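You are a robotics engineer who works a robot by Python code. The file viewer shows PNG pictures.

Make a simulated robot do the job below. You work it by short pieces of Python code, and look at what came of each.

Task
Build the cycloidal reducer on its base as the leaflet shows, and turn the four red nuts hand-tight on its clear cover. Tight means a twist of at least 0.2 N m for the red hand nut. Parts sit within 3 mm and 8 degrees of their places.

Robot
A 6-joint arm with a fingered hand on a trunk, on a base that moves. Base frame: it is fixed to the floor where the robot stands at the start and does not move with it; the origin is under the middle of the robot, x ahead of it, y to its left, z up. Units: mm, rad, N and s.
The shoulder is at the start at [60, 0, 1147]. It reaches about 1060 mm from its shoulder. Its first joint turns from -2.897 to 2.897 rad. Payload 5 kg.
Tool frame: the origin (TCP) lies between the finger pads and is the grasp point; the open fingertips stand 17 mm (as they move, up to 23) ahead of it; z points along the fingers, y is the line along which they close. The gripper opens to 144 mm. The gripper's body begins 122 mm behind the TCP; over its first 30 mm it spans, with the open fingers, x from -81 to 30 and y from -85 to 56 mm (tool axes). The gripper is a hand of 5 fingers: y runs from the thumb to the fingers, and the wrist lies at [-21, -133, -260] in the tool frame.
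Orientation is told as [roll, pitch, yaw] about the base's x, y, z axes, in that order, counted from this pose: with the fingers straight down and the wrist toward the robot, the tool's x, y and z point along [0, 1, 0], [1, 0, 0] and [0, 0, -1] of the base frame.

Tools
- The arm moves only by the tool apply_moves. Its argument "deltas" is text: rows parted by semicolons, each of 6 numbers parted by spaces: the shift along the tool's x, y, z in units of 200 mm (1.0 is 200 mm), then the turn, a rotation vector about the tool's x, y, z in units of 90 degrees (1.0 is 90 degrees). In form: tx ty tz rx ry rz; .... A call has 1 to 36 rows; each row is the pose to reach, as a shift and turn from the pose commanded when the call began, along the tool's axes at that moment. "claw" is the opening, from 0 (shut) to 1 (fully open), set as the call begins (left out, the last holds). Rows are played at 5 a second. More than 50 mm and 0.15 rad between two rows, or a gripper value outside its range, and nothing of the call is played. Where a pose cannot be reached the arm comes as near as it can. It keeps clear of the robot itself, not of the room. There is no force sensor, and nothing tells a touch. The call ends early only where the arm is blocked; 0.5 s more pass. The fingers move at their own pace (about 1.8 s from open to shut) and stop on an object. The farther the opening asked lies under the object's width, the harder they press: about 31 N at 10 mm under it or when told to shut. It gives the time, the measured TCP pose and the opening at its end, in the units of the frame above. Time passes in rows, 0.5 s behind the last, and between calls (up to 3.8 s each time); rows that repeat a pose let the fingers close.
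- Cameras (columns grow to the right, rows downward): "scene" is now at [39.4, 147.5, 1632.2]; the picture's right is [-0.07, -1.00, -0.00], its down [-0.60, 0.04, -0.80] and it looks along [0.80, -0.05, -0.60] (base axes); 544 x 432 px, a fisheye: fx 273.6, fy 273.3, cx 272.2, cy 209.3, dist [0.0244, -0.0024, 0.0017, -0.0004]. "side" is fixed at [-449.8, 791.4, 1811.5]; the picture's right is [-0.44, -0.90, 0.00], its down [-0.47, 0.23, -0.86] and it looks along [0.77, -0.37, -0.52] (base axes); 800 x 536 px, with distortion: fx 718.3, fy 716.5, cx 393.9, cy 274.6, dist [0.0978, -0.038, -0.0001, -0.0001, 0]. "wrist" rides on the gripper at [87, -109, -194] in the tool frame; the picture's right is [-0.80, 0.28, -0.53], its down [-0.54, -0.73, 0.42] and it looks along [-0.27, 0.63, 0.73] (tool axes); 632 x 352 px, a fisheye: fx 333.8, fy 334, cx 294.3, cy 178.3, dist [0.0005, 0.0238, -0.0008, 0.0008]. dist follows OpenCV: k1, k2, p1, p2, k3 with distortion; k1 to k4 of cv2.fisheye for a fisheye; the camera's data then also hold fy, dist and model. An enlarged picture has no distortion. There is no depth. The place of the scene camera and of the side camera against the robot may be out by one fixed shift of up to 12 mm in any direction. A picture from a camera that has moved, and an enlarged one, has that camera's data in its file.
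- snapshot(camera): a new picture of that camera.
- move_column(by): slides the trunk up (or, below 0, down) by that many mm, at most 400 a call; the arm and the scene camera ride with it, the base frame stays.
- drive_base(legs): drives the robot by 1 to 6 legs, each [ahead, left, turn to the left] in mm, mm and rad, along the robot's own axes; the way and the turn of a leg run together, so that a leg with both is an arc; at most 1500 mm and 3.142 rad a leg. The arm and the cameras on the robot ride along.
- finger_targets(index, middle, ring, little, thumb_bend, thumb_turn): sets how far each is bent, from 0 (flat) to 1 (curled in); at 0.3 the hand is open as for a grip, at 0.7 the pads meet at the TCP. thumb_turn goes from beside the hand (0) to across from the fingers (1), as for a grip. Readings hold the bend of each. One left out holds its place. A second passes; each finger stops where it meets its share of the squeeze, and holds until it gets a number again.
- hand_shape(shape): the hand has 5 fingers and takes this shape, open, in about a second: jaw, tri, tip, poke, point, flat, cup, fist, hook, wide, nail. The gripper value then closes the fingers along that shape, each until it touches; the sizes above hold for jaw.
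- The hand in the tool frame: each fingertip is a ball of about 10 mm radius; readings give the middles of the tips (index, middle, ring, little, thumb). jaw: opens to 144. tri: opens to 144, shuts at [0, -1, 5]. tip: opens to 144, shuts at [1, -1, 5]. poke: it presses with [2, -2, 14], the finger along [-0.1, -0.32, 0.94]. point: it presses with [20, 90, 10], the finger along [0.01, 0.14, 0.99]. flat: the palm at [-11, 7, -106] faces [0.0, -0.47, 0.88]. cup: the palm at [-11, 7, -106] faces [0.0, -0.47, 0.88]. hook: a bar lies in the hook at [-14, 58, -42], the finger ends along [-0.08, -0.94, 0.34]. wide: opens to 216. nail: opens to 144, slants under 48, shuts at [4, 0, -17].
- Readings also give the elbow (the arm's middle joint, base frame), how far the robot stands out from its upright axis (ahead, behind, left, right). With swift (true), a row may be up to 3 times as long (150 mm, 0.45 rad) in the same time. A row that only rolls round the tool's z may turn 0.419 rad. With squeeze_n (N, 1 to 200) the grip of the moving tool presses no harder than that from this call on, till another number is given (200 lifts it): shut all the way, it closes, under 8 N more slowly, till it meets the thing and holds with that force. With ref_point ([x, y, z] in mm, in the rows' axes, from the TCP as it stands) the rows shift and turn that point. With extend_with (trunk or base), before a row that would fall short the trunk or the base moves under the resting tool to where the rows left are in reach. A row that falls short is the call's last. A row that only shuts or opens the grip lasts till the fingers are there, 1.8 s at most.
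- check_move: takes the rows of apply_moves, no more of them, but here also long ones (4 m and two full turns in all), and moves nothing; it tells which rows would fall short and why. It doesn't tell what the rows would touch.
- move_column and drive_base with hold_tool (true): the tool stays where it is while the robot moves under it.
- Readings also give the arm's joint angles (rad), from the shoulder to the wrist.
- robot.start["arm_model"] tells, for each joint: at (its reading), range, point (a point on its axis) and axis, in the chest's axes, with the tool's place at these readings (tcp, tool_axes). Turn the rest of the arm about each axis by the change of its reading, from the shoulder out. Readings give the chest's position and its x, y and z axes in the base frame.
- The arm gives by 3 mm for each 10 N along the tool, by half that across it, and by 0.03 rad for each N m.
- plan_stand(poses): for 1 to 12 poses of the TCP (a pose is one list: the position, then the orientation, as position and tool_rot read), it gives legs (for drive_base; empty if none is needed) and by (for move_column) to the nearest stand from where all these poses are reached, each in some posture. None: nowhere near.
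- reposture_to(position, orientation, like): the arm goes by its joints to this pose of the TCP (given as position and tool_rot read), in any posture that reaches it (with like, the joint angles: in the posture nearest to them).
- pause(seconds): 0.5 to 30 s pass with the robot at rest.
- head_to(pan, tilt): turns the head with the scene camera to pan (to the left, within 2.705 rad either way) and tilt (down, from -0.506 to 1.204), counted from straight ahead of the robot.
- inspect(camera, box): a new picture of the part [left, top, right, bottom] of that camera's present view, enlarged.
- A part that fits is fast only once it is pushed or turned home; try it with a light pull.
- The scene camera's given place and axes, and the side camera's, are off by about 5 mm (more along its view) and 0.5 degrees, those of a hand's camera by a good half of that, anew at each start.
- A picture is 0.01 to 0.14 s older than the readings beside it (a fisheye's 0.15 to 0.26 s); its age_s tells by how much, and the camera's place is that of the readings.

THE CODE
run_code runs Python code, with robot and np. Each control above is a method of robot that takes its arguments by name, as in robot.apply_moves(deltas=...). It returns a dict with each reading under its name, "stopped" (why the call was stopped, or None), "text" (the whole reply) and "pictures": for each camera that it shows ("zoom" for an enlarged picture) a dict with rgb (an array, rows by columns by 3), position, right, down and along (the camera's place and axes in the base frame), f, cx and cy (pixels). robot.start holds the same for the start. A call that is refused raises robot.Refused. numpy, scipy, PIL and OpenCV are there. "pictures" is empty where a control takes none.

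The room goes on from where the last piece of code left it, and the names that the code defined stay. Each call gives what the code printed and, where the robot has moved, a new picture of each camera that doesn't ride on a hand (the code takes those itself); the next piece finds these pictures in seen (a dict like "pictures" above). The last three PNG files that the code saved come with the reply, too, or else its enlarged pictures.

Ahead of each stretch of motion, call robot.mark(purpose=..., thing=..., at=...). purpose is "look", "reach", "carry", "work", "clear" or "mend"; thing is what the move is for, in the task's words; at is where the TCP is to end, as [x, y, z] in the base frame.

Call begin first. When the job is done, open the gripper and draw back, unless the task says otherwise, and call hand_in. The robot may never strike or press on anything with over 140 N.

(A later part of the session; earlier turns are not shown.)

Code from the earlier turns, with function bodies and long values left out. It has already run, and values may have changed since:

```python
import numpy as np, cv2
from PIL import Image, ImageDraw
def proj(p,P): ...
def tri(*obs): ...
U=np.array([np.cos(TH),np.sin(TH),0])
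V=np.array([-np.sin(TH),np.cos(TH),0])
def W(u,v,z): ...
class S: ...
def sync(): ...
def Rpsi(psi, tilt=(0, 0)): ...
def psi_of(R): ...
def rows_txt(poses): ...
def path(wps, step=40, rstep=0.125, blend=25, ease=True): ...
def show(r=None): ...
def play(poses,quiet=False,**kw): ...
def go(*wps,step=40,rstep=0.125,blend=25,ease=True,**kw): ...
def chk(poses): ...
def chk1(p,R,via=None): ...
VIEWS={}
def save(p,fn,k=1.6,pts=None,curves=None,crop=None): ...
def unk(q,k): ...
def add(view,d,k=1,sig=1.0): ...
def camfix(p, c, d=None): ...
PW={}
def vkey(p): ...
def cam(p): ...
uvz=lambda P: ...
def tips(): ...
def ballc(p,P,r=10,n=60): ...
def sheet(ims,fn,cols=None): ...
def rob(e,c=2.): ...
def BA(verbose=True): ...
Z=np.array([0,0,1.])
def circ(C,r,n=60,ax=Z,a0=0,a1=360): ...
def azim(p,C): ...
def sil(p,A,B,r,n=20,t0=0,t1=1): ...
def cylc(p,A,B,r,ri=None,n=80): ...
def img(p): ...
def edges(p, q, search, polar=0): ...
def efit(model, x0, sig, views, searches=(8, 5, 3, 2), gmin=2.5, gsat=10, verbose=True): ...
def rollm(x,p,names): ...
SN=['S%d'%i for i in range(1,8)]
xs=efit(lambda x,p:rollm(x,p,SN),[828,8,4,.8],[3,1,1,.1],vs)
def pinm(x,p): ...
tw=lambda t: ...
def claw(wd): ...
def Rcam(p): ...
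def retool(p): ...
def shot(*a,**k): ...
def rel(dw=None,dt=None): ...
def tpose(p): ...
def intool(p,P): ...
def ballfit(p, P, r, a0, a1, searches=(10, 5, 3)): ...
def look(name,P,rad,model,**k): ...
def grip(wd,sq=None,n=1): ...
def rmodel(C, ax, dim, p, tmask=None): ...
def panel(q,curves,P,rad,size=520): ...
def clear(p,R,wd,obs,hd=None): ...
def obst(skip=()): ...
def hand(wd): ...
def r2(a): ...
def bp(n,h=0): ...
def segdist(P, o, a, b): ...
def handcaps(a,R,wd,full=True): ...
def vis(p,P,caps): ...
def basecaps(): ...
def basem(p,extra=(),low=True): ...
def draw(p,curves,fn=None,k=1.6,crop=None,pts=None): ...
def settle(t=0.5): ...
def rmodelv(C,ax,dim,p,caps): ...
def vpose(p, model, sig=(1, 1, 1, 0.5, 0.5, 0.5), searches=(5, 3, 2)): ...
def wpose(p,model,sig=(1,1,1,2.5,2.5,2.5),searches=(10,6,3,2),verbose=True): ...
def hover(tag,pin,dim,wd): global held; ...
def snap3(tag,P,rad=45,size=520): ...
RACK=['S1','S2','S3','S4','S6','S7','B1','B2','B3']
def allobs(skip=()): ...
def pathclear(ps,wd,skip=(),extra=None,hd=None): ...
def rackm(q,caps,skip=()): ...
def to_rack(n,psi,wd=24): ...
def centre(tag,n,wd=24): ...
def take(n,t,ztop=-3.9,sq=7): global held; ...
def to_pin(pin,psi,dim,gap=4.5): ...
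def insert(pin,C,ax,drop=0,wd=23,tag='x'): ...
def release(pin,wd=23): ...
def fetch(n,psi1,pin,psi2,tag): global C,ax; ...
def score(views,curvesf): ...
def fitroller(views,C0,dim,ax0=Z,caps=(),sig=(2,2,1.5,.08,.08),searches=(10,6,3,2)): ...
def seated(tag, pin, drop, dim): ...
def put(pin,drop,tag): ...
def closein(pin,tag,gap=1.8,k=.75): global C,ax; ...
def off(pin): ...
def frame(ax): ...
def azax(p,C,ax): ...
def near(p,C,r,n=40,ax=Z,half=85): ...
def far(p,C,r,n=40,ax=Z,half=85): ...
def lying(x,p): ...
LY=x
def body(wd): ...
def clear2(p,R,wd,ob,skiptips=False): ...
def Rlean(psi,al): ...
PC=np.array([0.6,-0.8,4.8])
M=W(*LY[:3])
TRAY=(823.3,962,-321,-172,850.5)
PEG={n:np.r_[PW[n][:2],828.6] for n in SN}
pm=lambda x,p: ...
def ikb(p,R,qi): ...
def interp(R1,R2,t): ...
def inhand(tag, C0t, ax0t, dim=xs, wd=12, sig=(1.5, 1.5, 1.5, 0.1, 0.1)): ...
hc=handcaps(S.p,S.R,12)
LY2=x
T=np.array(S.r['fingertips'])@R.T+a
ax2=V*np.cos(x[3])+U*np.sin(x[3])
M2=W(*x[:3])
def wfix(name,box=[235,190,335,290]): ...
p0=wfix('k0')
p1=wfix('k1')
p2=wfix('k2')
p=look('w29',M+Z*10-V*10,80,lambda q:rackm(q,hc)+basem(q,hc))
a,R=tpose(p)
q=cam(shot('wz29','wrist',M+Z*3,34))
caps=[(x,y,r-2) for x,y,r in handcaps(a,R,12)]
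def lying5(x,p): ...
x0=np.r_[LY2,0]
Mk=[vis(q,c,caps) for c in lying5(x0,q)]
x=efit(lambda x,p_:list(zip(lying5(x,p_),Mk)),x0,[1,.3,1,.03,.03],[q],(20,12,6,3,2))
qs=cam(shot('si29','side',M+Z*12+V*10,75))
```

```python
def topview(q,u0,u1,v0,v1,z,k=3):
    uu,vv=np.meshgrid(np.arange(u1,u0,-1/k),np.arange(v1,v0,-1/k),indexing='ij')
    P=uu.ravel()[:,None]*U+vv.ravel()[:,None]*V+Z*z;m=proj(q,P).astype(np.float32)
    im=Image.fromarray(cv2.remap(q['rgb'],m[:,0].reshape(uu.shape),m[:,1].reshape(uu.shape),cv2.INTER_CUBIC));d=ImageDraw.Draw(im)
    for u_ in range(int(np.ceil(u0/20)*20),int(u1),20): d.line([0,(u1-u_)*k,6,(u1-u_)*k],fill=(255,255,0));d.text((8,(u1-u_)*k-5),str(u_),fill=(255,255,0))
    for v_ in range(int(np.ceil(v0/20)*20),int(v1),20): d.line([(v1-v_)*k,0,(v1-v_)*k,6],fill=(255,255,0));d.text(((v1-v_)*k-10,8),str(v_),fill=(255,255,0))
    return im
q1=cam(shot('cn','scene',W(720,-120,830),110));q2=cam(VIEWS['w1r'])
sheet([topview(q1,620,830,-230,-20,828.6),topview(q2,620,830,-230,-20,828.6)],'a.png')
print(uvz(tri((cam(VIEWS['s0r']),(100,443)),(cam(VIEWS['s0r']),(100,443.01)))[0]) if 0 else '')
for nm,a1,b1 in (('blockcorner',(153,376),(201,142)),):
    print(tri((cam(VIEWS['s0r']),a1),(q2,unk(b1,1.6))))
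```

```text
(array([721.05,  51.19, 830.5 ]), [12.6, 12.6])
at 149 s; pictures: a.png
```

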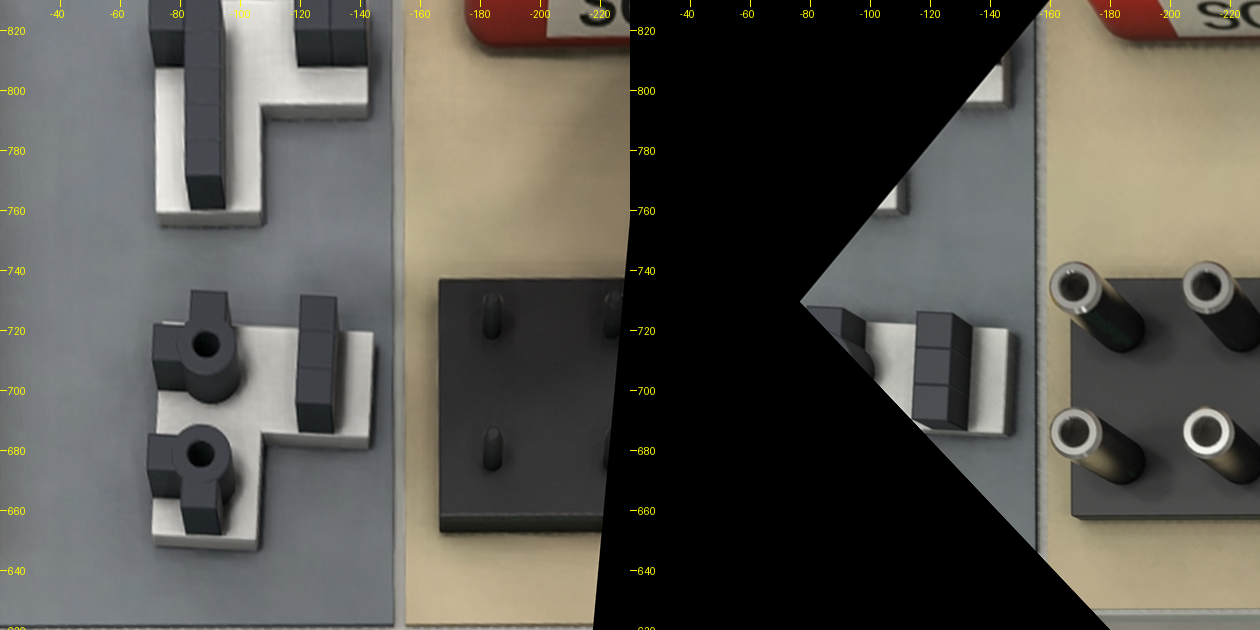

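```python
BOX={'tray':TRAY,'rack':(659,738,-361.5,-166.5,828.6),'baseplate':(656.5,807.5,-537,-386,833),'blk1':(686,722,-132,-120,838.5),'blk2':(652,722,-99,-72,838.5),'plate1':(684,722,-144,-72,826.5),'blk3':(760,830,-95,-72,838.5),'plate2':(795,830,-143,-72,838.5)}
def clear2(p,R,wd,ob,bd=None,ign=()):
    bd=bd or body;best=clear(p,R,wd,ob,bd) if ob else (1e9,)
    for i,(a,b,r) in enumerate(bd(wd)):
        P=(np.array(a)+np.linspace(0,1,12)[:,None]*(np.array(b,float)-a))@R.T+p;u=P@U;v=P@V
        for n,B in BOX.items():
            if n in ign and i in(0,3): continue
            d=np.sqrt(np.maximum(0,np.maximum(B[0]-u,u-B[1]))**2+np.maximum(0,np.maximum(B[2]-v,v-B[3]))**2+np.maximum(0,P[:,2]-B[4])**2).min()-r
            if d<best[0]: best=(round(d,1),n,i)
        d=(P[:,2]-820.5).min()-r
        if i not in(0,3) and d<best[0]: best=(round(d,1),'table',i)
    return best
def obs2():
    o=allobs();o.update({'p'+n:(PEG[n],3.2,840) for n in SN});return o
LY3=x[:4].copy();LY3[2]=828.45;M3=W(*LY3[:3]);ps3=90-np.degrees(LY3[3])
Ra=Rpsi(ps3);Ta=M3+Z*3.6-Ra@PC;print('axial pick',clear2(Ta,Ra,42,obs2()),chk1(Ta,Ra,(W(770,-340,930),Rpsi(10))))
M4=W(698,-171.8,836.6);Rb=Rpsi(90);Tb=M4+Z*3-Rb@PC;print('lay',clear2(Tb,Rb,39,obs2(),ign=['rack']),chk1(Tb,Rb,(W(770,-340,930),Rpsi(40))))
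Rc_=Rlean(0,-45);Tc=M4+V*11.5+Z*.5-Rc_@PC;print('side',clear2(Tc,Rc_,22,obs2(),ign=['rack']),chk1(Tc,Rc_,(W(720,-220,930),Rpsi(0))))
ps=path([(rel(Z*30),S.cR),(np.r_[Ta[:2],893],interp(S.cR,Ra,.3)),(np.r_[Ta[:2],925]+V*12,interp(S.cR,Ra,.55)),(np.r_[Ta[:2],915]+V*5,interp(S.cR,Ra,.85)),(Ta+Z*50,Ra),(Ta+Z*8,Ra)],step=20,rstep=.12,blend=8)
print([clear2(p_,R_,42,obs2())[:2] for p_,R_ in ps]);chk(ps)
```

```text
axial pick (np.float64(1.1), 'baseplate', 3) every row is in reach
lay (np.float64(-2.3), 'blk1', 0) every row is in reach
side (np.float64(8.5), 'plate1', 0) every row is in reach
[(np.float64(0.6), 'B2'), (np.float64(7.6), 'B2'), (np.float64(8.1), 'B3'), (np.float64(9.0), 'B3'), (np.float64(12.2), 'B3'), (np.float64(16.8), 'B3'), (np.float64(23.4), 'B3'), (np.float64(32.2), 'B3'), (np.float64(41.0), 'B3'), (np.float64(49.6), 'B3'), (np.float64(50.6), 'B3'), (np.float64(49.0), 'B3'), (np.float64(47.8), 'B3'), (np.float64(44.0), 'BLs'), (np.float64(38.2), 'BLs'), (np.float64(30.7), 'BL'), (np.float64(23.8), 'R1'), (np.float64(16.9), 'R1'), (np.float64(7.1), 'baseplate'), (np.float64(4.1), 'baseplate')]
every row is in reach
fingertips at the last pose, as now bent (base frame): [[836.0, -115.0, 839.0], [845.0, -136.0, 922.0], [868.0, -144.0, 932.0], [884.0, -148.0, 940.0], [832.0, -143.0, 841.0]]
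at 149 s; pictures: scene, side
```

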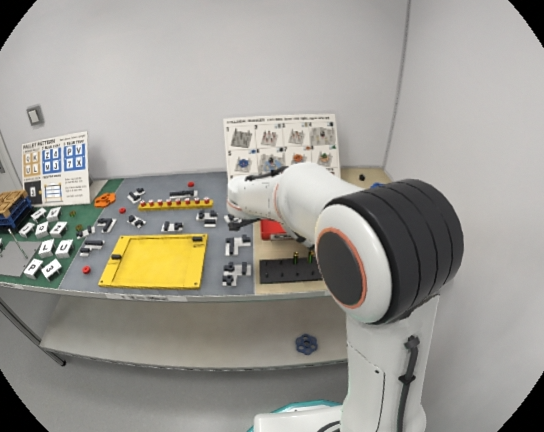

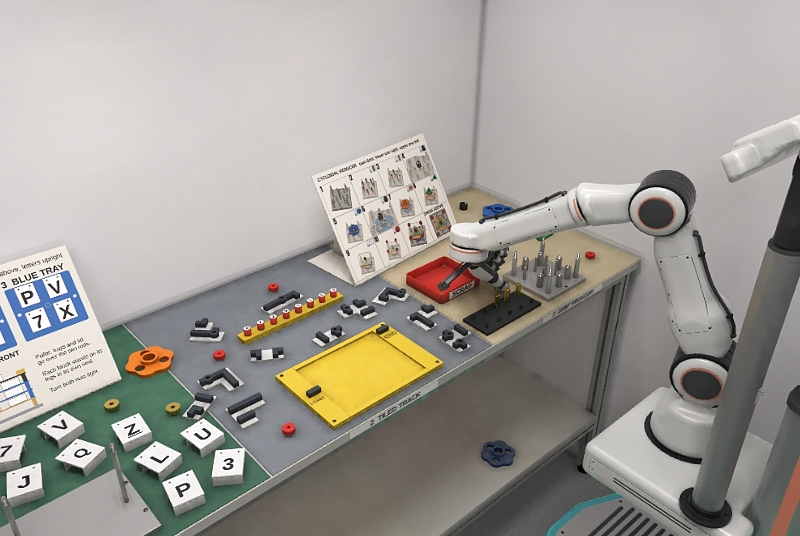

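```python
robot.mark(purpose='mend',thing='fallen steel roller',at=Ta.tolist())
play(ps[:4],claw=claw(22),squeeze_n=200,quiet=True)
play(ps[4:],claw=claw(41),quiet=True);settle();show();print(S.r['fingertips'])
hc=handcaps(S.p,S.R,41)
p=look('w30',M3+Z*10+S.R@np.array([20,0,0]),85,lambda q:rackm(q,hc)+basem(q,hc));a,R=tpose(p)
vs=[cam(shot('wz30','wrist',M3+Z*3,42))]+[cam(shot(c[:2]+'30',c,M3+Z*8,45*(1.5 if c=='side' else 1))) for c in ('side','scene')]
caps=[(x,y,r-2) for x,y,r in handcaps(a,R,41)]+[(PW[n]-Z*34,PW[n]-Z*3,7) for n in RACK];Mk={id(q):[vis(q,c,caps) for c in lying(LY3,q)] for q in vs}
x=efit(lambda x,p_:list(zip(lying(x,p_),Mk[id(p_)])),LY3,[2,2,.05,.05],vs,(24,14,6,3,2));print(x,np.degrees(x[3]));LY4=x
print('centre in tool',R.T@(W(*x[:3])-a))
sheet([panel(q,list(zip(lying(x,q),Mk[id(q)])),M3+Z*5,42) for q in vs],'a.png')
```

```text
t 155.0 uvz [ 770.86 -345.55  845.  ] psi 65.26 rp [-0.06 -0.17] err [-0.67 -2.42  0.15] w 41.5 stop None q [0.3, 0.279, 0.0, 1.707, 0.321, 1.372, -2.119] chest [249.3, -266.3, 906.5]
[[1.7, 30.4, 6.2], [-13.0, -5.1, -66.8], [-34.2, -9.5, -78.7], [-51.9, -11.9, -88.9], [-0.5, -31.1, 4.4]]
w30 med 0.51 inl 278/730
true [ 771.97 -344.92  845.45] true-cmd [-0.19 -1.52  0.6   2.66 -0.75 -2.47] read-cmd [-1.29 -2.15  0.15] camread-cmd [ 0.22 -2.13  2.1 ]
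wz30 med 1.17 inl 57/148; si30 med 0.96 inl 49/148; sc30 med 0.83 inl 68/148
[ 773.7  -344.33  828.38    0.42] 24.338772344689957
centre in tool [-1.32  1.22 17.08]
at 155 s; pictures: scene, side, a.png
```

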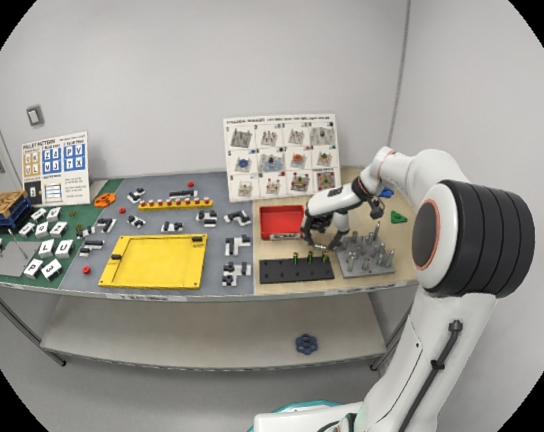

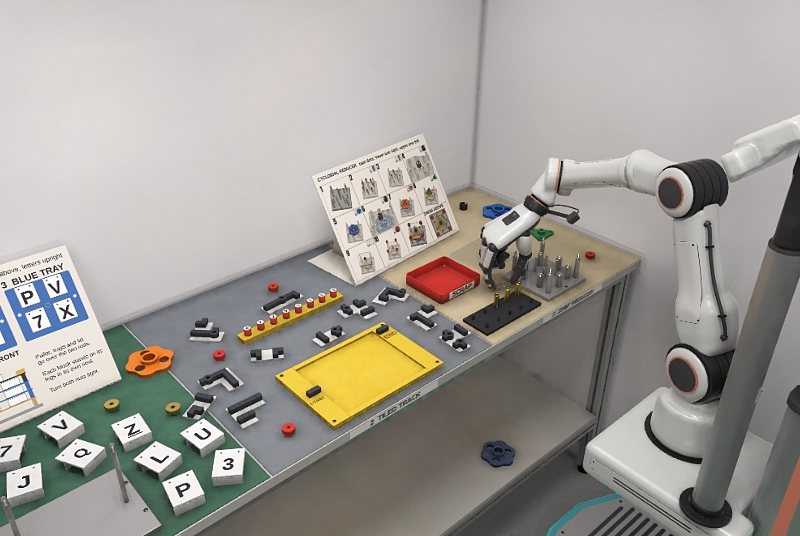

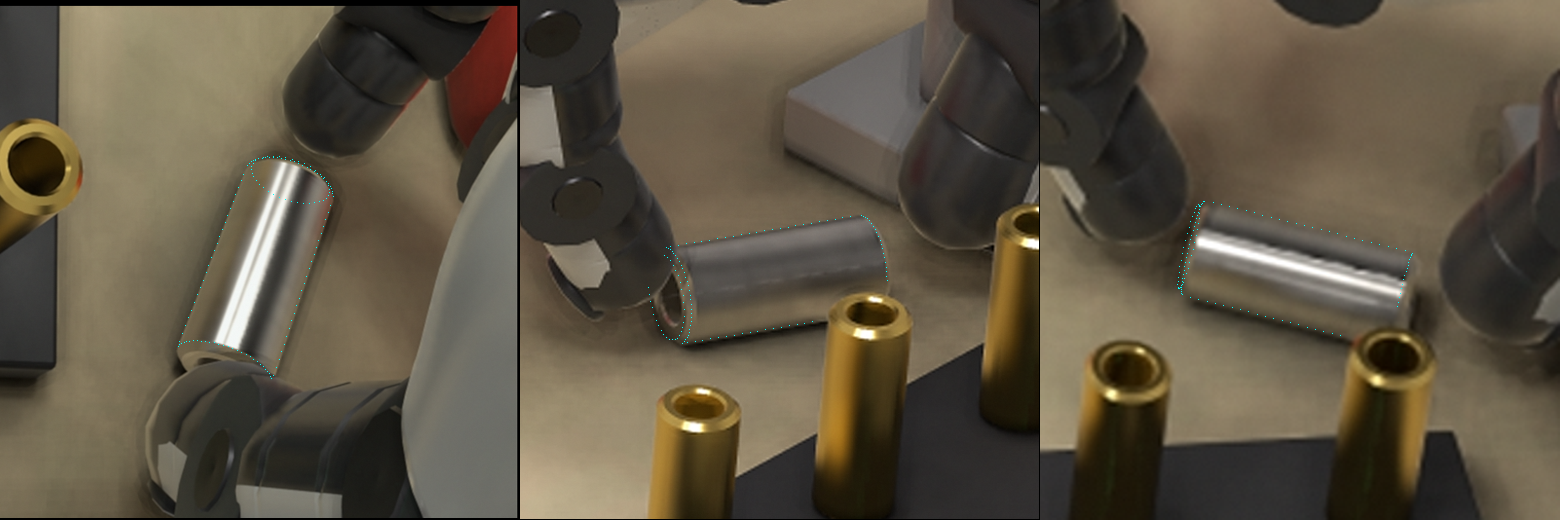

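```python
go((rel(dt=[-1.9,1.8,2.5]),S.cR),(rel(dt=[-1.9,1.8,9.6]),S.cR),step=3.5,blend=1,quiet=True);settle();show();print(S.r['fingertips'][0],S.r['fingertips'][4])
p=look('w31',M3+Z*10+S.R@np.array([20,0,0]),85,lambda q:rackm(q,hc)+basem(q,hc));a,R=tpose(p)
print('centre in tool',R.T@(W(*LY4[:3])-a))
vs=[cam(shot(c[:2]+'31',c,M3+Z*8,45*(1.5 if c=='side' else 1))) for c in ('wrist','side','scene')]
sheet([panel(q,lying(LY4,q),M3+Z*5,42,420) for q in vs],'a.png')
```

```text
t 157.0 uvz [ 772.97 -343.54  837.4 ] psi 65.26 rp [-0.06 -0.29] err [-1.35 -1.38  2.15] w 42.3 stop None q [0.295, 0.291, 0.0, 1.712, 0.335, 1.353, -2.121] chest [249.1, -266.3, 906.5]
[-0.5, 30.7, 5.6] [0.5, -31.6, 3.6]
w31 med 0.52 inl 272/744
true [ 774.47 -342.74  837.48] true-cmd [-0.16 -0.18  2.23  5.18 -1.02 -2.46] read-cmd [-1.66 -0.98  2.15] camread-cmd [-1.22 -0.64  3.25]
centre in tool [ 0.04 -1.82  9.09]
at 157 s; pictures: scene, side, a.png
```

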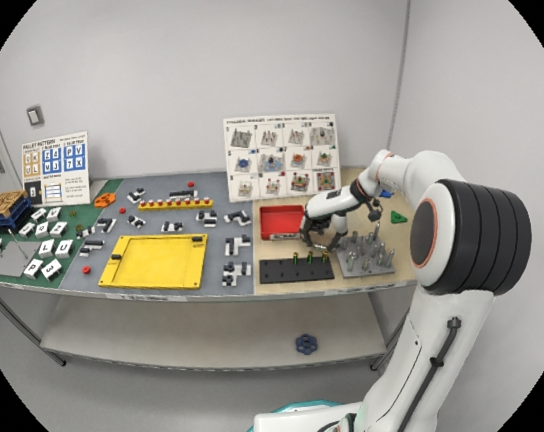

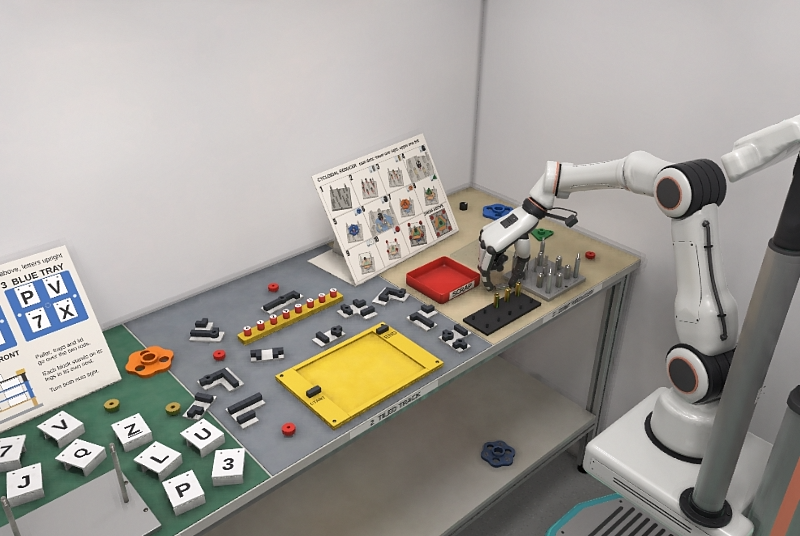

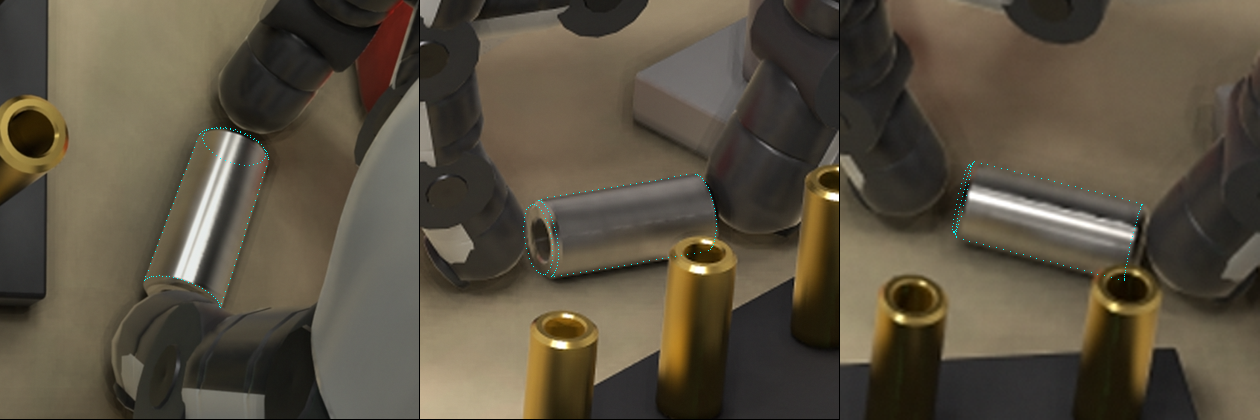

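```python
play([(rel(dt=[-0.3,-0.7,-1.2]),S.cR)]*2,claw=0,squeeze_n=6,quiet=True);settle(.7);show();print(S.r['fingertips'][0],S.r['fingertips'][4])
p0=wfix('k3',[225,180,345,300]);go((rel(Z*14),S.cR),step=5,quiet=True);settle();show();p1=wfix('k4',[225,180,345,300])
q=cam(shot('si32','side',M3+Z*14,65))
sheet([save(p0,None,.7),save(p1,None,.7),panel(q,[],M3+Z*14,42,442)],'a.png')
```

```text
t 158.6 uvz [ 773.48 -344.71  837.4 ] psi 65.26 rp [-0.06 -0.11] err [-0.73 -1.64  0.95] w 32.9 stop None q [0.295, 0.291, 0.0, 1.71, 0.33, 1.354, -2.119] chest [249.2, -266.4, 906.5]
[1.1, 26.0, 4.8] [0.1, -27.2, 3.7]
t 160.4 uvz [ 773.11 -343.78  850.1 ] psi 65.26 rp [-0.06 -0.17] err [-1.33 -0.84 -0.35] w 32.6 stop None q [0.297, 0.279, 0.0, 1.693, 0.312, 1.382, -2.11] chest [249.3, -266.3, 906.5]
at 160 s; pictures: scene, side, a.png
```

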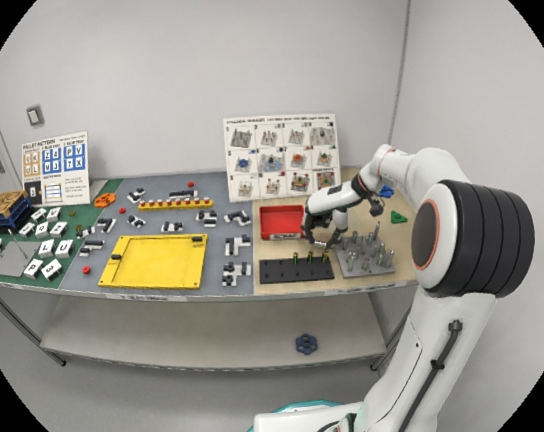

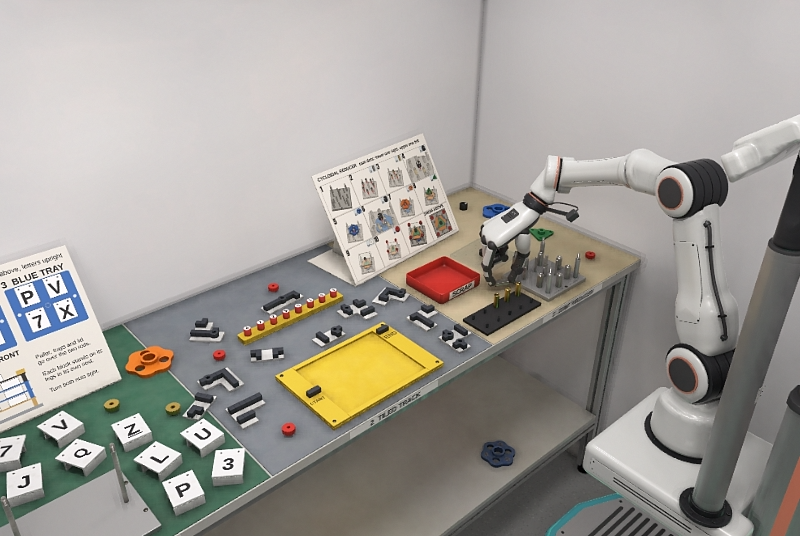

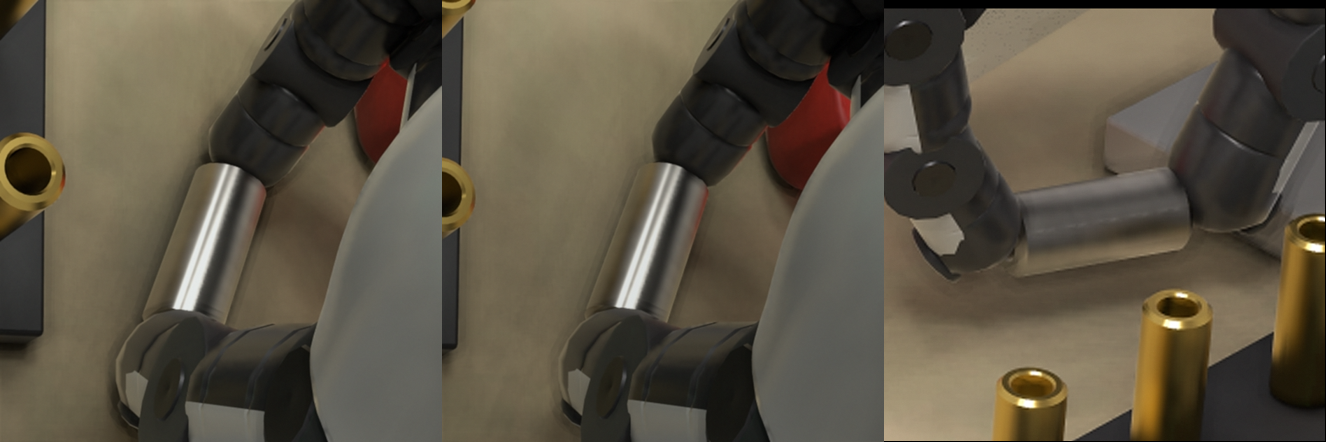

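```python
HM=np.array([0.3,-1.0,9.1]);M4=W(698,-172.3,836.6);Rb=Rpsi(90);Tb=M4-Rb@HM
robot.mark(purpose='mend',thing='fallen steel roller',at=Tb.tolist())
ps=path([(np.r_[S.cp[:2],892],S.cR),(np.r_[Tb[:2],888],Rb),(Tb+Z*7,Rb)],step=22,blend=12)
print(min(clear2(p_,R_,33,obs2()) for p_,R_ in ps));play(ps,quiet=True);settle();show()
def rackfix(q,caps):
    o=[]
    for n in SN:
        for c in sil(q,PEG[n],PEG[n]+Z*10.4,3.12,8,.1,.85)+[near(q,PEG[n],3.12,10),far(q,PEG[n]+Z*9.4,3.12,12)]: o.append((c,vis(q,c,caps)))
    return o+rackm(q,caps)
hc=handcaps(S.p,S.R,33)+[(S.p+S.R@(HM+[0,-14,0]),S.p+S.R@(HM+[0,14,0]),10)]
p=look('w33',M4+S.R@np.array([10,-15,0]),85,lambda q:rackfix(q,hc));a,R=tpose(p)
vs=[cam(shot('wz33','wrist',M4+Z*6,42))]+[vpose(shot(c[:2]+'33',c,M4+Z*6-V*15,55*(1.5 if c=='side' else 1)),lambda q:rackfix(q,hc)) for c in ('side','scene')]
def lying6(x,p):
    ax=V*np.cos(x[3])+U*np.sin(x[3])+Z*x[4];ax/=np.linalg.norm(ax);M=W(x[0],x[1],x[2]);C=M+18*ax;B=M-18*ax
    return sil(p,B,C,7.9,24,.06,.94)+[near(p,B+ax*.86,7.9,30,ax,half=80),near(p,C-ax*.86,7.9,30,ax,half=80)]
x0=np.r_[uvz(a+R@HM),0,0];caps=[(x,y,r-2) for x,y,r in handcaps(a,R,33)];Mk={id(q):[vis(q,c,caps) for c in lying6(x0,q)] for q in vs}
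x=efit(lambda x,p_:list(zip(lying6(x,p_),Mk[id(p_)])),x0,[1,1,1,.03,.03],vs,(20,12,6,3,2));print(x,np.degrees(x[3:]),'in tool',R.T@(W(*x[:3])-a))
edge=np.array([W(u_,-166.5,828.6) for u_ in np.linspace(660,737,60)])
sheet([panel(q,list(zip(lying6(x,q),Mk[id(q)]))+[edge]+rackfix(q,hc),M4+Z*5,42) for q in vs],'a.png')
```

```text
(np.float64(5.2), 'blk1', 0)
t 164.2 uvz [ 696.94 -171.08  852.3 ] psi 89.78 rp [0.29 0.  ] err [-1.37 -0.14 -0.4 ] w 32.6 stop None q [-0.031, 0.169, 0.0, 1.831, 0.286, 1.435, -2.22] chest [249.0, -265.9, 906.5]
w33 med 0.58 inl 91/468
true [ 697.11 -170.87  853.17] true-cmd [-1.19  0.43  0.47  2.42  4.62 -4.44] read-cmd [-1.36  0.22 -0.4 ] camread-cmd [-1.07  1.22  1.24]
wz33 med 0.88 inl 45/108; si33 med 0.42 inl 55/108; sc33 med 0.64 inl 76/108
[ 696.83 -170.06  843.31   -0.01    0.01] [-0.73  0.69] in tool [0.25 0.77 9.86]
at 164 s; pictures: scene, side, a.png
```

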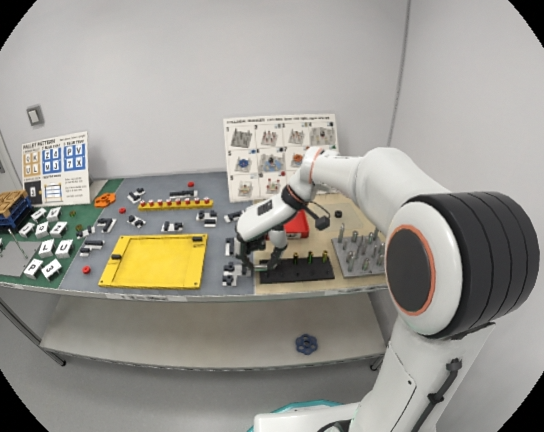

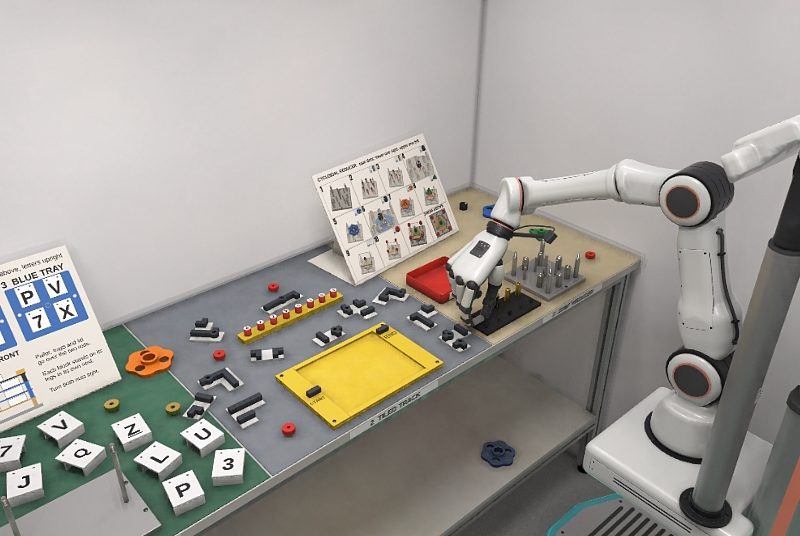

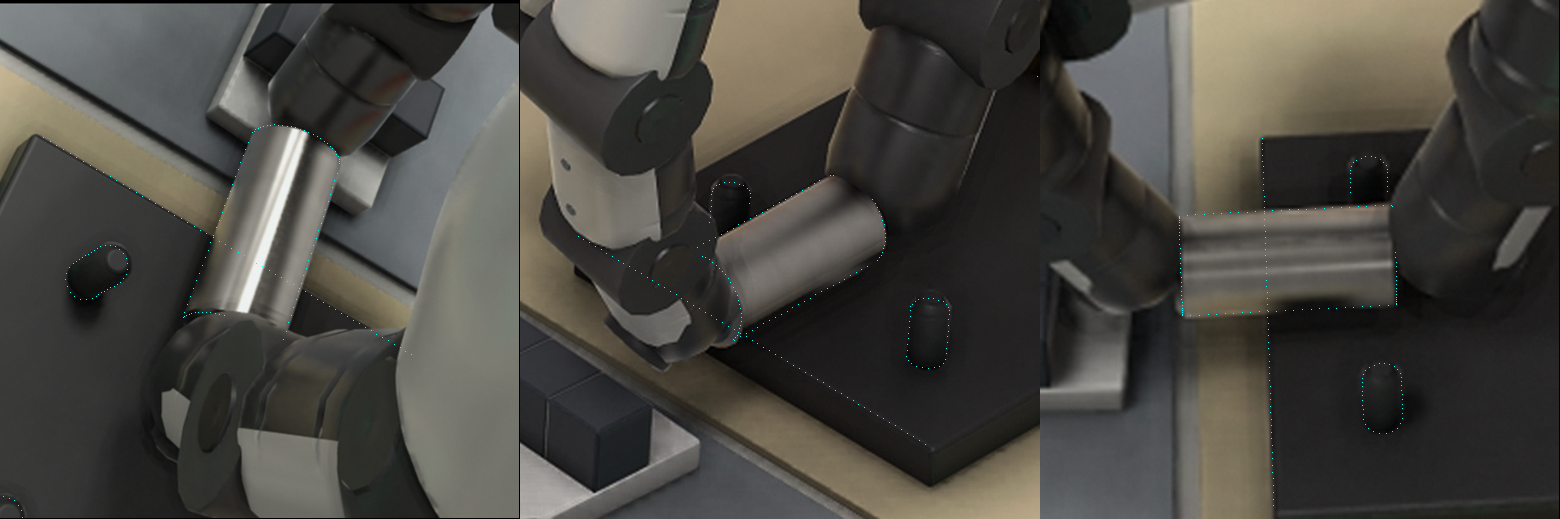

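```python
go((rel(W(.7,-1.9,-3)),S.cR),(rel(W(.7,-1.9,-7.1)),S.cR),step=3,blend=1,quiet=True);settle();show()
def fitlying(tag,x0,wd,P):
    hc=handcaps(S.p,S.R,wd);M_=W(*x0[:3]);hx=hc+[(M_+V*14,M_-V*14,10)]
    p=look('w'+tag,P+S.R@np.array([10,-10,0]),85,lambda q:rackfix(q,hx));a,R=tpose(p)
    vs=[cam(shot('wz'+tag,'wrist',P,42))]+[vpose(shot(c[:2]+tag,c,P-V*15,55*(1.5 if c=='side' else 1)),lambda q:rackfix(q,hx)) for c in ('side','scene')]
    caps=[(x,y,r-2) for x,y,r in handcaps(a,R,wd)];Mk={id(q):[vis(q,c,caps) for c in lying6(x0,q)] for q in vs}
    x=efit(lambda x,p_:list(zip(lying6(x,p_),Mk[id(p_)])),x0,[1,1,.5,.03,.02],vs,(20,12,6,3,2));print(x[:3],np.degrees(x[3:]),'in tool',R.T@(W(*x[:3])-a))
    sheet([panel(q,list(zip(lying6(x,q),Mk[id(q)]))+[edge],P,36,440) for q in vs],'a.png');return x,a,R
x,a,R=fitlying('34',np.array([697.5,-172,836.6,0,0]),33,M4)
```

```text
t 166.1 uvz [ 697.12 -173.09  847.  ] psi 89.78 rp [0.29 0.  ] err [-1.84 -0.39  1.4 ] w 32.6 stop None q [-0.028, 0.178, 0.0, 1.838, 0.295, 1.422, -2.231] chest [249.0, -265.9, 906.5]
w34 med 0.68 inl 99/468
true [ 698.13 -172.88  845.7 ] true-cmd [-0.87  0.32  0.1   1.4   6.13 -4.45] read-cmd [-1.88  0.11  1.4 ] camread-cmd [-1.06  0.65  0.63]
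wz34 med 0.71 inl 53/108; si34 med 0.80 inl 54/108; sc34 med 0.54 inl 74/108
[ 697.77 -172.07  836.09] [ 0.32 -1.35] in tool [0.31 0.78 9.62]
at 166 s; pictures: scene, side, a.png
```

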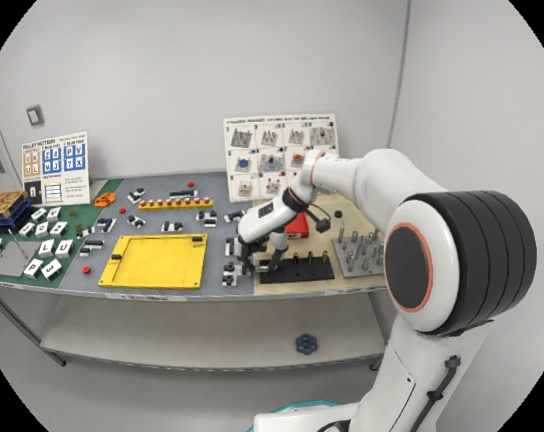

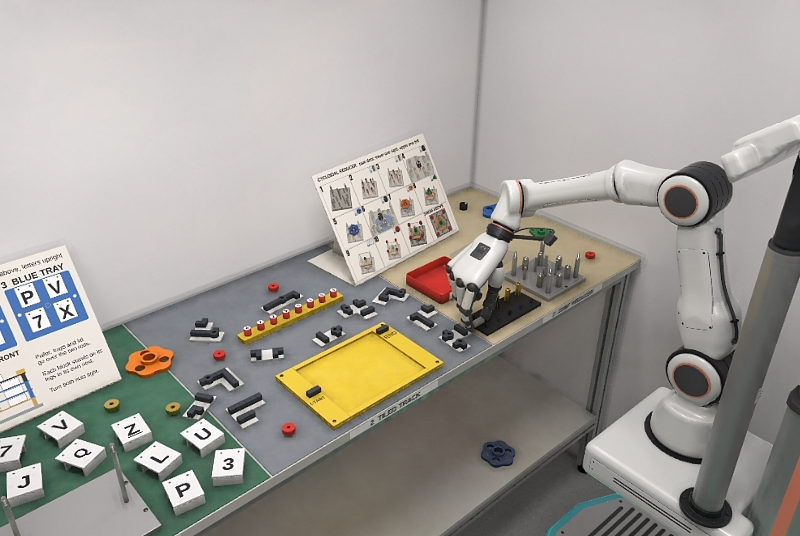

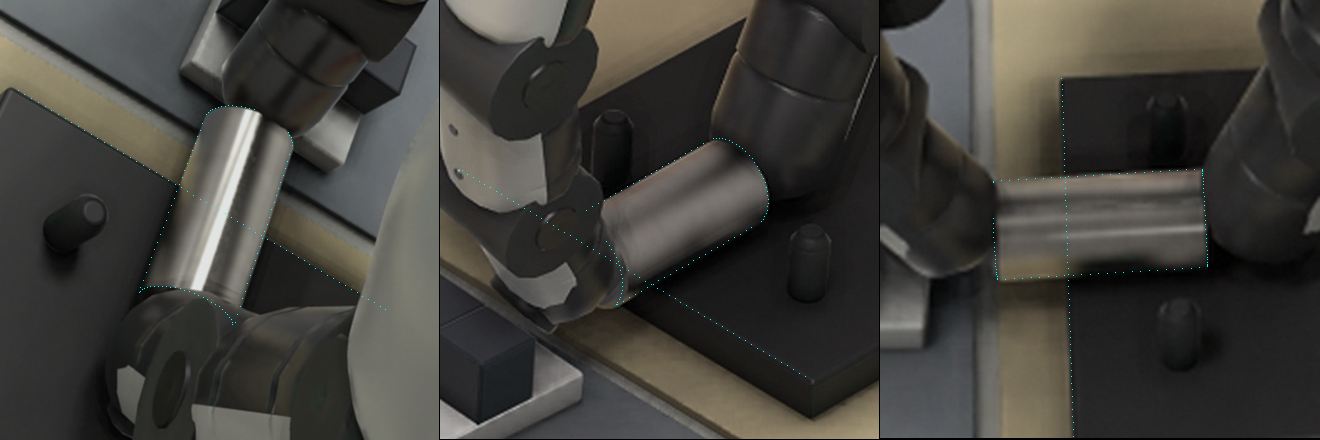

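```python
grip(39.5,200)
x,a,R=fitlying('35',x,39,M4);assert abs(x[1]+172)<2 and abs(x[0]-698)<5
LY5=x.copy();M5=W(x[0],x[1],836.6);Rc_=Rlean(0,-45);Gc=M5+V*12+Z*.3;Tc=Gc-Rc_@PC
ps=path([(rel(Z*32),S.cR),(np.r_[Tc[:2],885],interp(S.cR,Rc_,.6)),(Tc+Z*38,Rc_),(Tc+Z*7,Rc_)],step=18,rstep=.125,blend=6)
ob=obs2();ob['roll']=(M5,8,845);ob['roll2']=(M5+V*10,8,845)
print([clear2(p_,R_,39 if i<4 else 24,ob)[:2] for i,(p_,R_) in enumerate(ps)]);chk(ps)
```

```text
t 167.4 uvz [ 697.12 -173.09  847.1 ] psi 89.78 rp [0.29 0.  ] err [-1.84 -0.39  1.5 ] w 37.7 stop None q [-0.028, 0.178, 0.0, 1.838, 0.293, 1.424, -2.229] chest [249.0, -265.9, 906.5]
[0.1, 30.2, 5.6] [0.1, -30.3, 5.0]
w35 med 0.67 inl 101/468
true [ 698.13 -172.88  845.86] true-cmd [-0.87  0.32  0.26  1.29  6.3  -4.39] read-cmd [-1.88  0.11  1.5 ] camread-cmd [-1.01  0.62  0.81]
wz35 med 0.54 inl 72/108; si35 med 0.90 inl 61/108; sc35 med 0.45 inl 85/108
[ 698.08 -172.01  835.88] [ 0.23 -1.23] in tool [-0.    0.85  9.99]
[(np.float64(0.3), 'roll2'), (np.float64(10.5), 'roll2'), (np.float64(18.9), 'roll2'), (np.float64(19.4), 'roll2'), (np.float64(18.1), 'roll2'), (np.float64(19.0), 'roll2'), (np.float64(20.1), 'roll2'), (np.float64(21.3), 'roll2'), (np.float64(22.7), 'roll2'), (np.float64(24.2), 'roll2'), (np.float64(25.0), 'roll2'), (np.float64(24.3), 'roll2'), (np.float64(23.7), 'roll2'), (np.float64(23.3), 'roll2'), (np.float64(23.0), 'roll2'), (np.float64(22.4), 'roll2'), (np.float64(10.6), 'roll2'), (np.float64(4.1), 'roll2'), (np.float64(3.5), 'roll2')]
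every row is in reach
fingertips at the last pose, as now bent (base frame): [[745.0, 35.0, 844.0], [698.0, 70.0, 907.0], [696.0, 62.0, 932.0], [697.0, 55.0, 949.0], [687.0, 20.0, 844.0]]
at 167 s; pictures: scene, side, a.png
```

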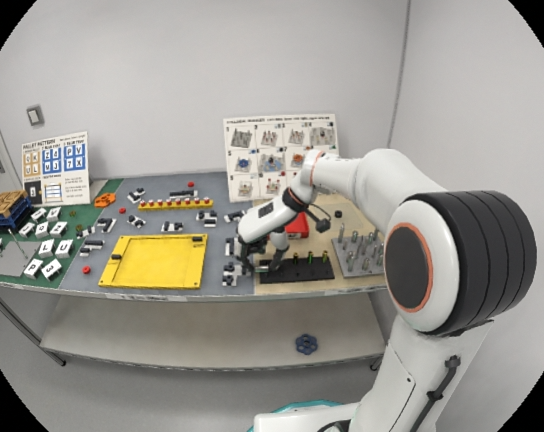

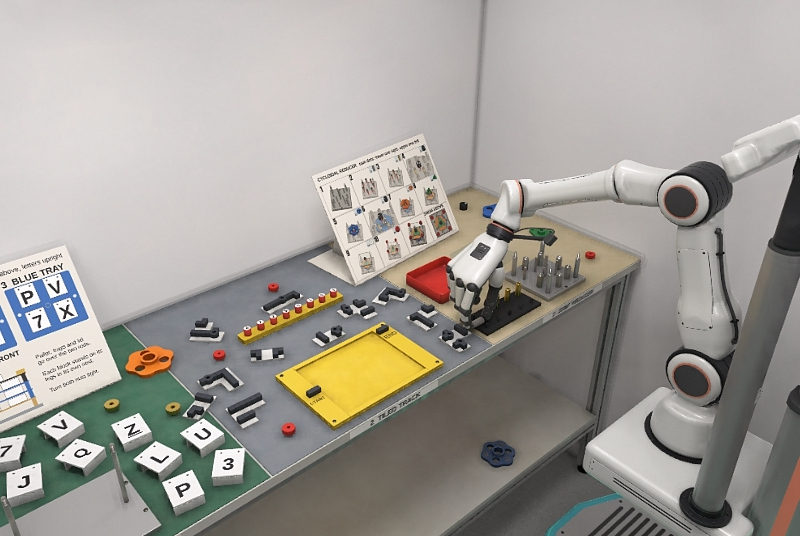

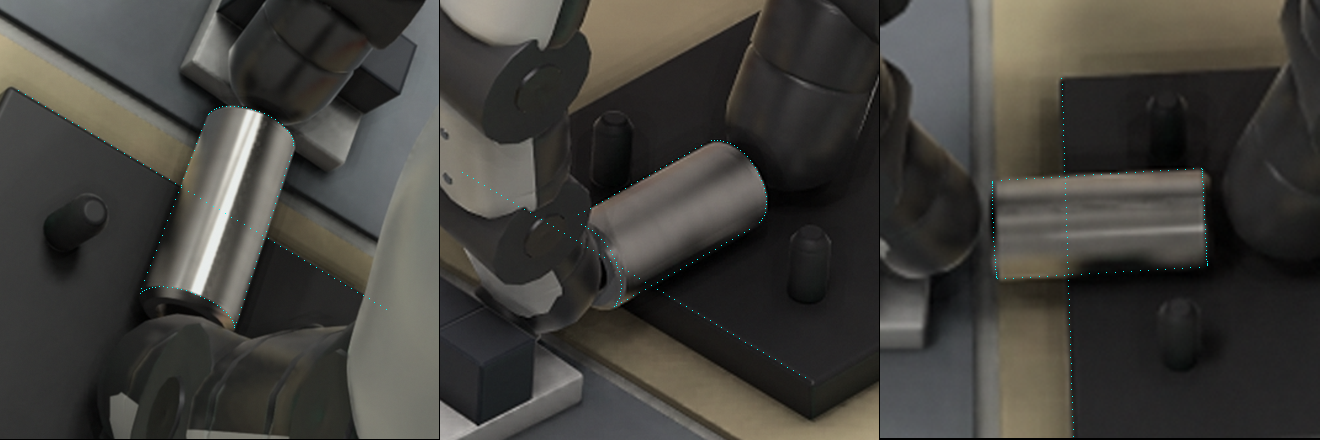

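```python
robot.mark(purpose='mend',thing='fallen steel roller',at=Tc.tolist())
play(ps[:4],quiet=True);play(ps[4:],claw=claw(23),quiet=True);settle();show()
x,a,R=fitlying('36',LY5,23,M5+V*5)
T=np.array(S.r['fingertips'])@R.T+a;print('pinch-centre',uvz(a+R@PC)-x[:3],[uvz(T[j])-x[:3] for j in(0,4)])
```

```text
t 173.2 uvz [ 698.05 -156.35  848.  ] psi 0.11 rp [-44.98  -0.06] err [-0.98  0.44  0.28] w 19.4 stop None q [-0.778, 0.204, 0.0, 1.96, -1.485, 1.447, 0.621] chest [250.1, -263.9, 906.4]
w36 med 0.38 inl 63/114
true [ 699.61 -156.9   847.66] true-cmd [ 0.73  0.13 -0.06  3.4  -0.75  2.41] read-cmd [-0.83  0.69  0.28] camread-cmd [1.4  0.38 0.36]
wz36 med 0.29 inl 62/108; si36 med 1.20 inl 1/108; sc36 med 99.00 inl 0/108
[ 697.29 -170.88  836.42] [-0.71 -0.1 ] in tool [-1.99 -2.37 17.81]
pinch-centre [ 1.53 11.01  7.41] [array([22.84,  9.86,  7.37]), array([-19.76,  10.33,   7.16])]
at 173 s; pictures: scene, side, a.png
```

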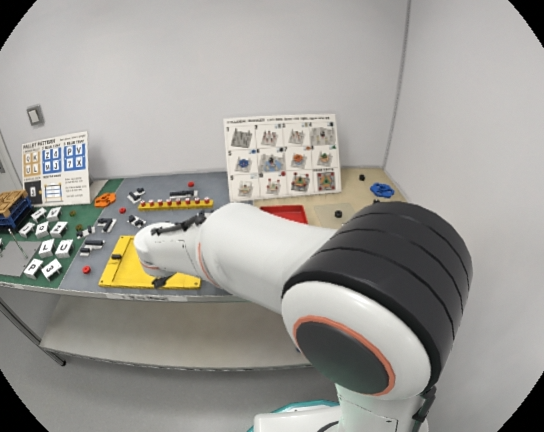

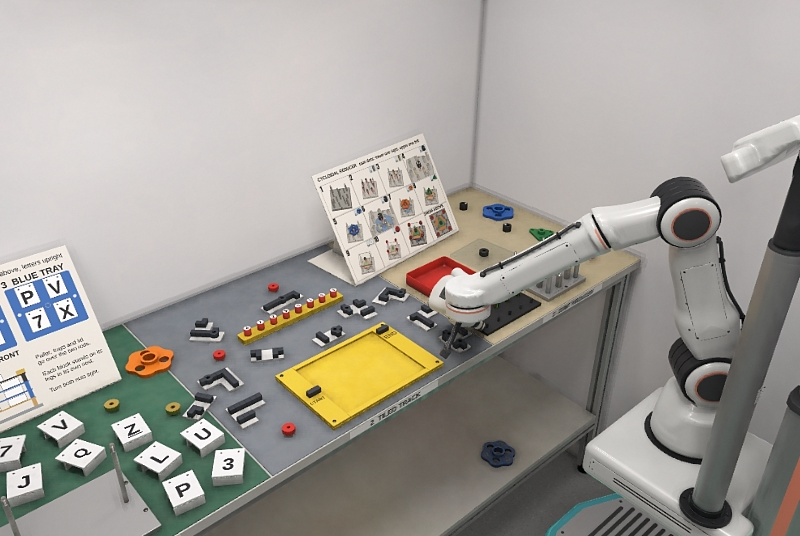

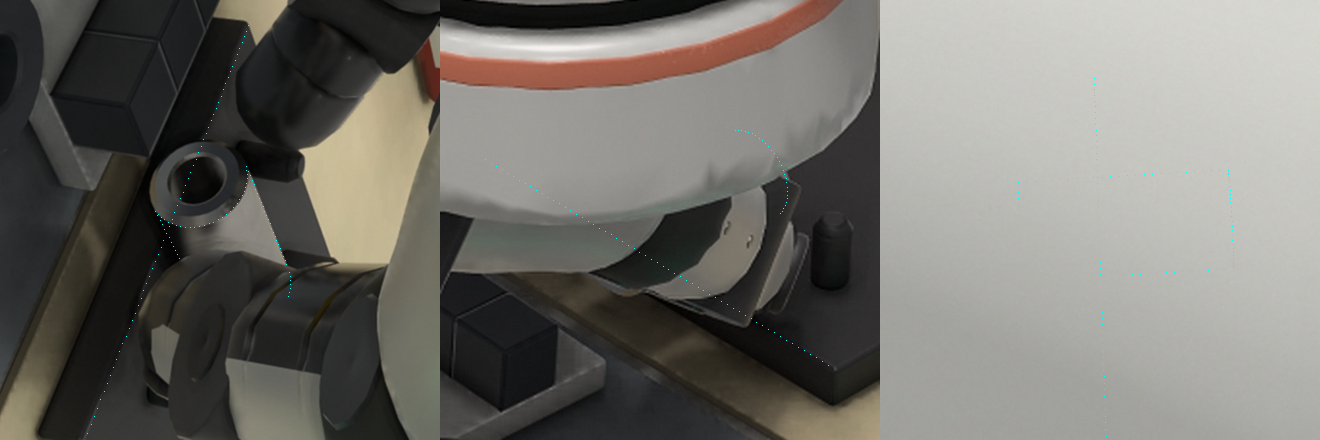

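```python
go((rel(W(-1,.3,-3)),S.cR),(rel(W(-1,.3,-7.8)),S.cR),step=3,blend=1,quiet=True);settle();show()
def sidefit(tag,wd):
    hc=handcaps(S.p,S.R,wd);hx=hc+[(M5+V*14,M5-V*14,10)]
    p=look('w'+tag,M5+S.R@np.array([0,0,0]),75,lambda q:rackfix(q,hx)+[(edge,vis(q,edge,hx))]);a,R=tpose(p)
    q=cam(shot('wz'+tag,'wrist',M5+V*8,34));caps=[(x,y,r-2) for x,y,r in handcaps(a,R,wd)];x0=np.r_[LY5[:2],836.1,0,0]
    Mk=[vis(q,c,caps) for c in lying5(x0,q)]
    x=efit(lambda x,p_:list(zip(lying5(x,p_),Mk)),x0,[1,.02,1,.02,.02],[q],(20,12,6,3,2))
    T=np.array(S.r['fingertips'])@R.T+a;print(x[:3],'pinch-centre',uvz(a+R@PC)-x[:3],[uvz(T[j])-x[:3] for j in(0,4)])
    save(q,'a.png',.9,curves=[proj(q,c[m>0]) for c,m in zip(lying5(x,q),Mk) if m.sum()>1]+[ballc(q,T[0],10,120),ballc(q,T[4],11.3,120)]);return x,a,R
x,a,R=sidefit('37',23)
```

```text
t 174.7 uvz [ 698.18 -158.15  844.7 ] psi -0.00 rp [-45.03  -0.34] err [ 0.66 -1.28  4.78] w 22.2 stop None q [-0.782, 0.209, 0.0, 1.97, -1.494, 1.445, 0.641] chest [249.8, -264.3, 906.4]
w37 med 0.32 inl 86/182
true [ 697.43 -157.62  843.24] true-cmd [-0.45 -0.89  3.32  1.46 -6.8   2.54] read-cmd [ 0.3  -1.41  4.78] camread-cmd [ 0.46 -0.21  2.79]
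wz37 med 0.89 inl 78/174
[ 697.49 -172.01  835.83] pinch-centre [-0.83 11.41  3.58] [array([20.47, 10.26,  3.66]), array([-22.85,  11.64,   5.69])]
at 175 s; pictures: scene, side, a.png
```

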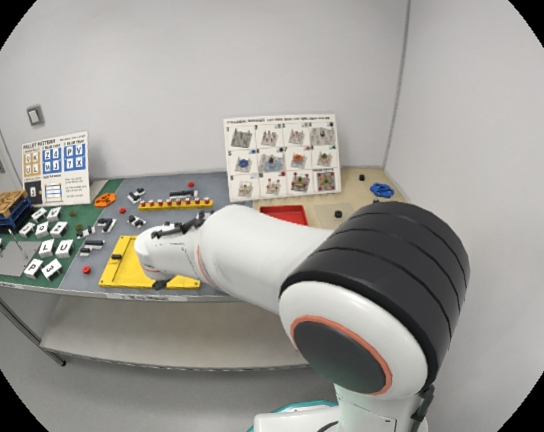

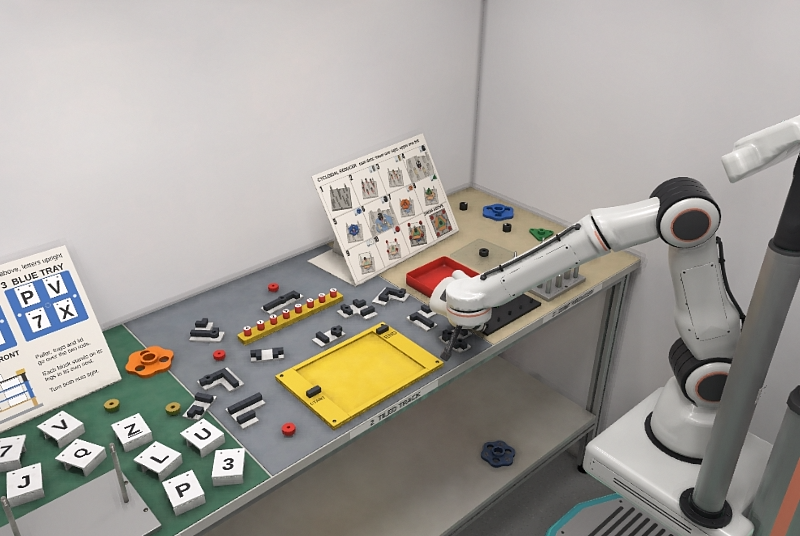

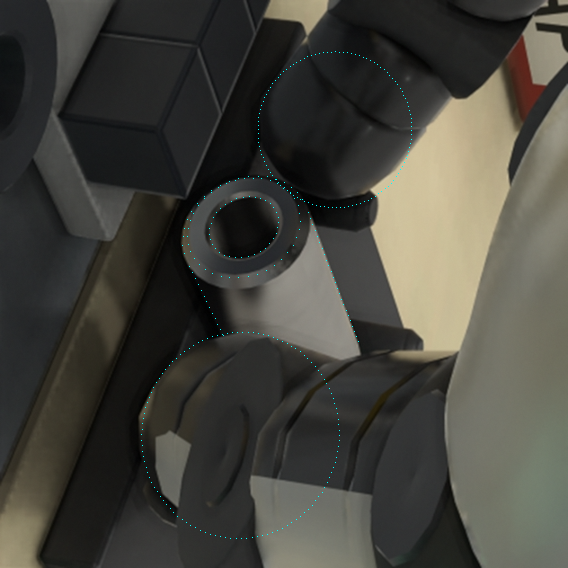

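```python
play([(rel(W(.2,1,2.5)),S.cR),(rel(W(.4,1.9,2)),S.cR),(rel(W(.4,1.9,.2)),S.cR)],quiet=True);settle();show()
x,a,R=sidefit('38',23)
```

```text
t 176.3 uvz [ 698.03 -153.76  840.4 ] psi 0.05 rp [-44.98   0.  ] err [-0.52  0.98  0.28] w 20.9 stop None q [-0.784, 0.215, 0.0, 1.965, -1.487, 1.44, 0.641] chest [250.0, -263.8, 906.4]
w38 med 0.57 inl 46/166
true [ 697.78 -152.82  840.77] true-cmd [-0.51  2.01  0.65  4.69 -0.32 -0.15] read-cmd [-0.25  1.08  0.28] camread-cmd [-0.02  2.2   0.75]
wz38 med 0.91 inl 63/174
[ 699.39 -172.01  835.72] pinch-centre [-2.4  16.23  1.21] [array([19.3 , 15.38,  0.39]), array([-23.11,  16.16,   2.1 ])]
at 176 s; pictures: scene, side, a.png
```

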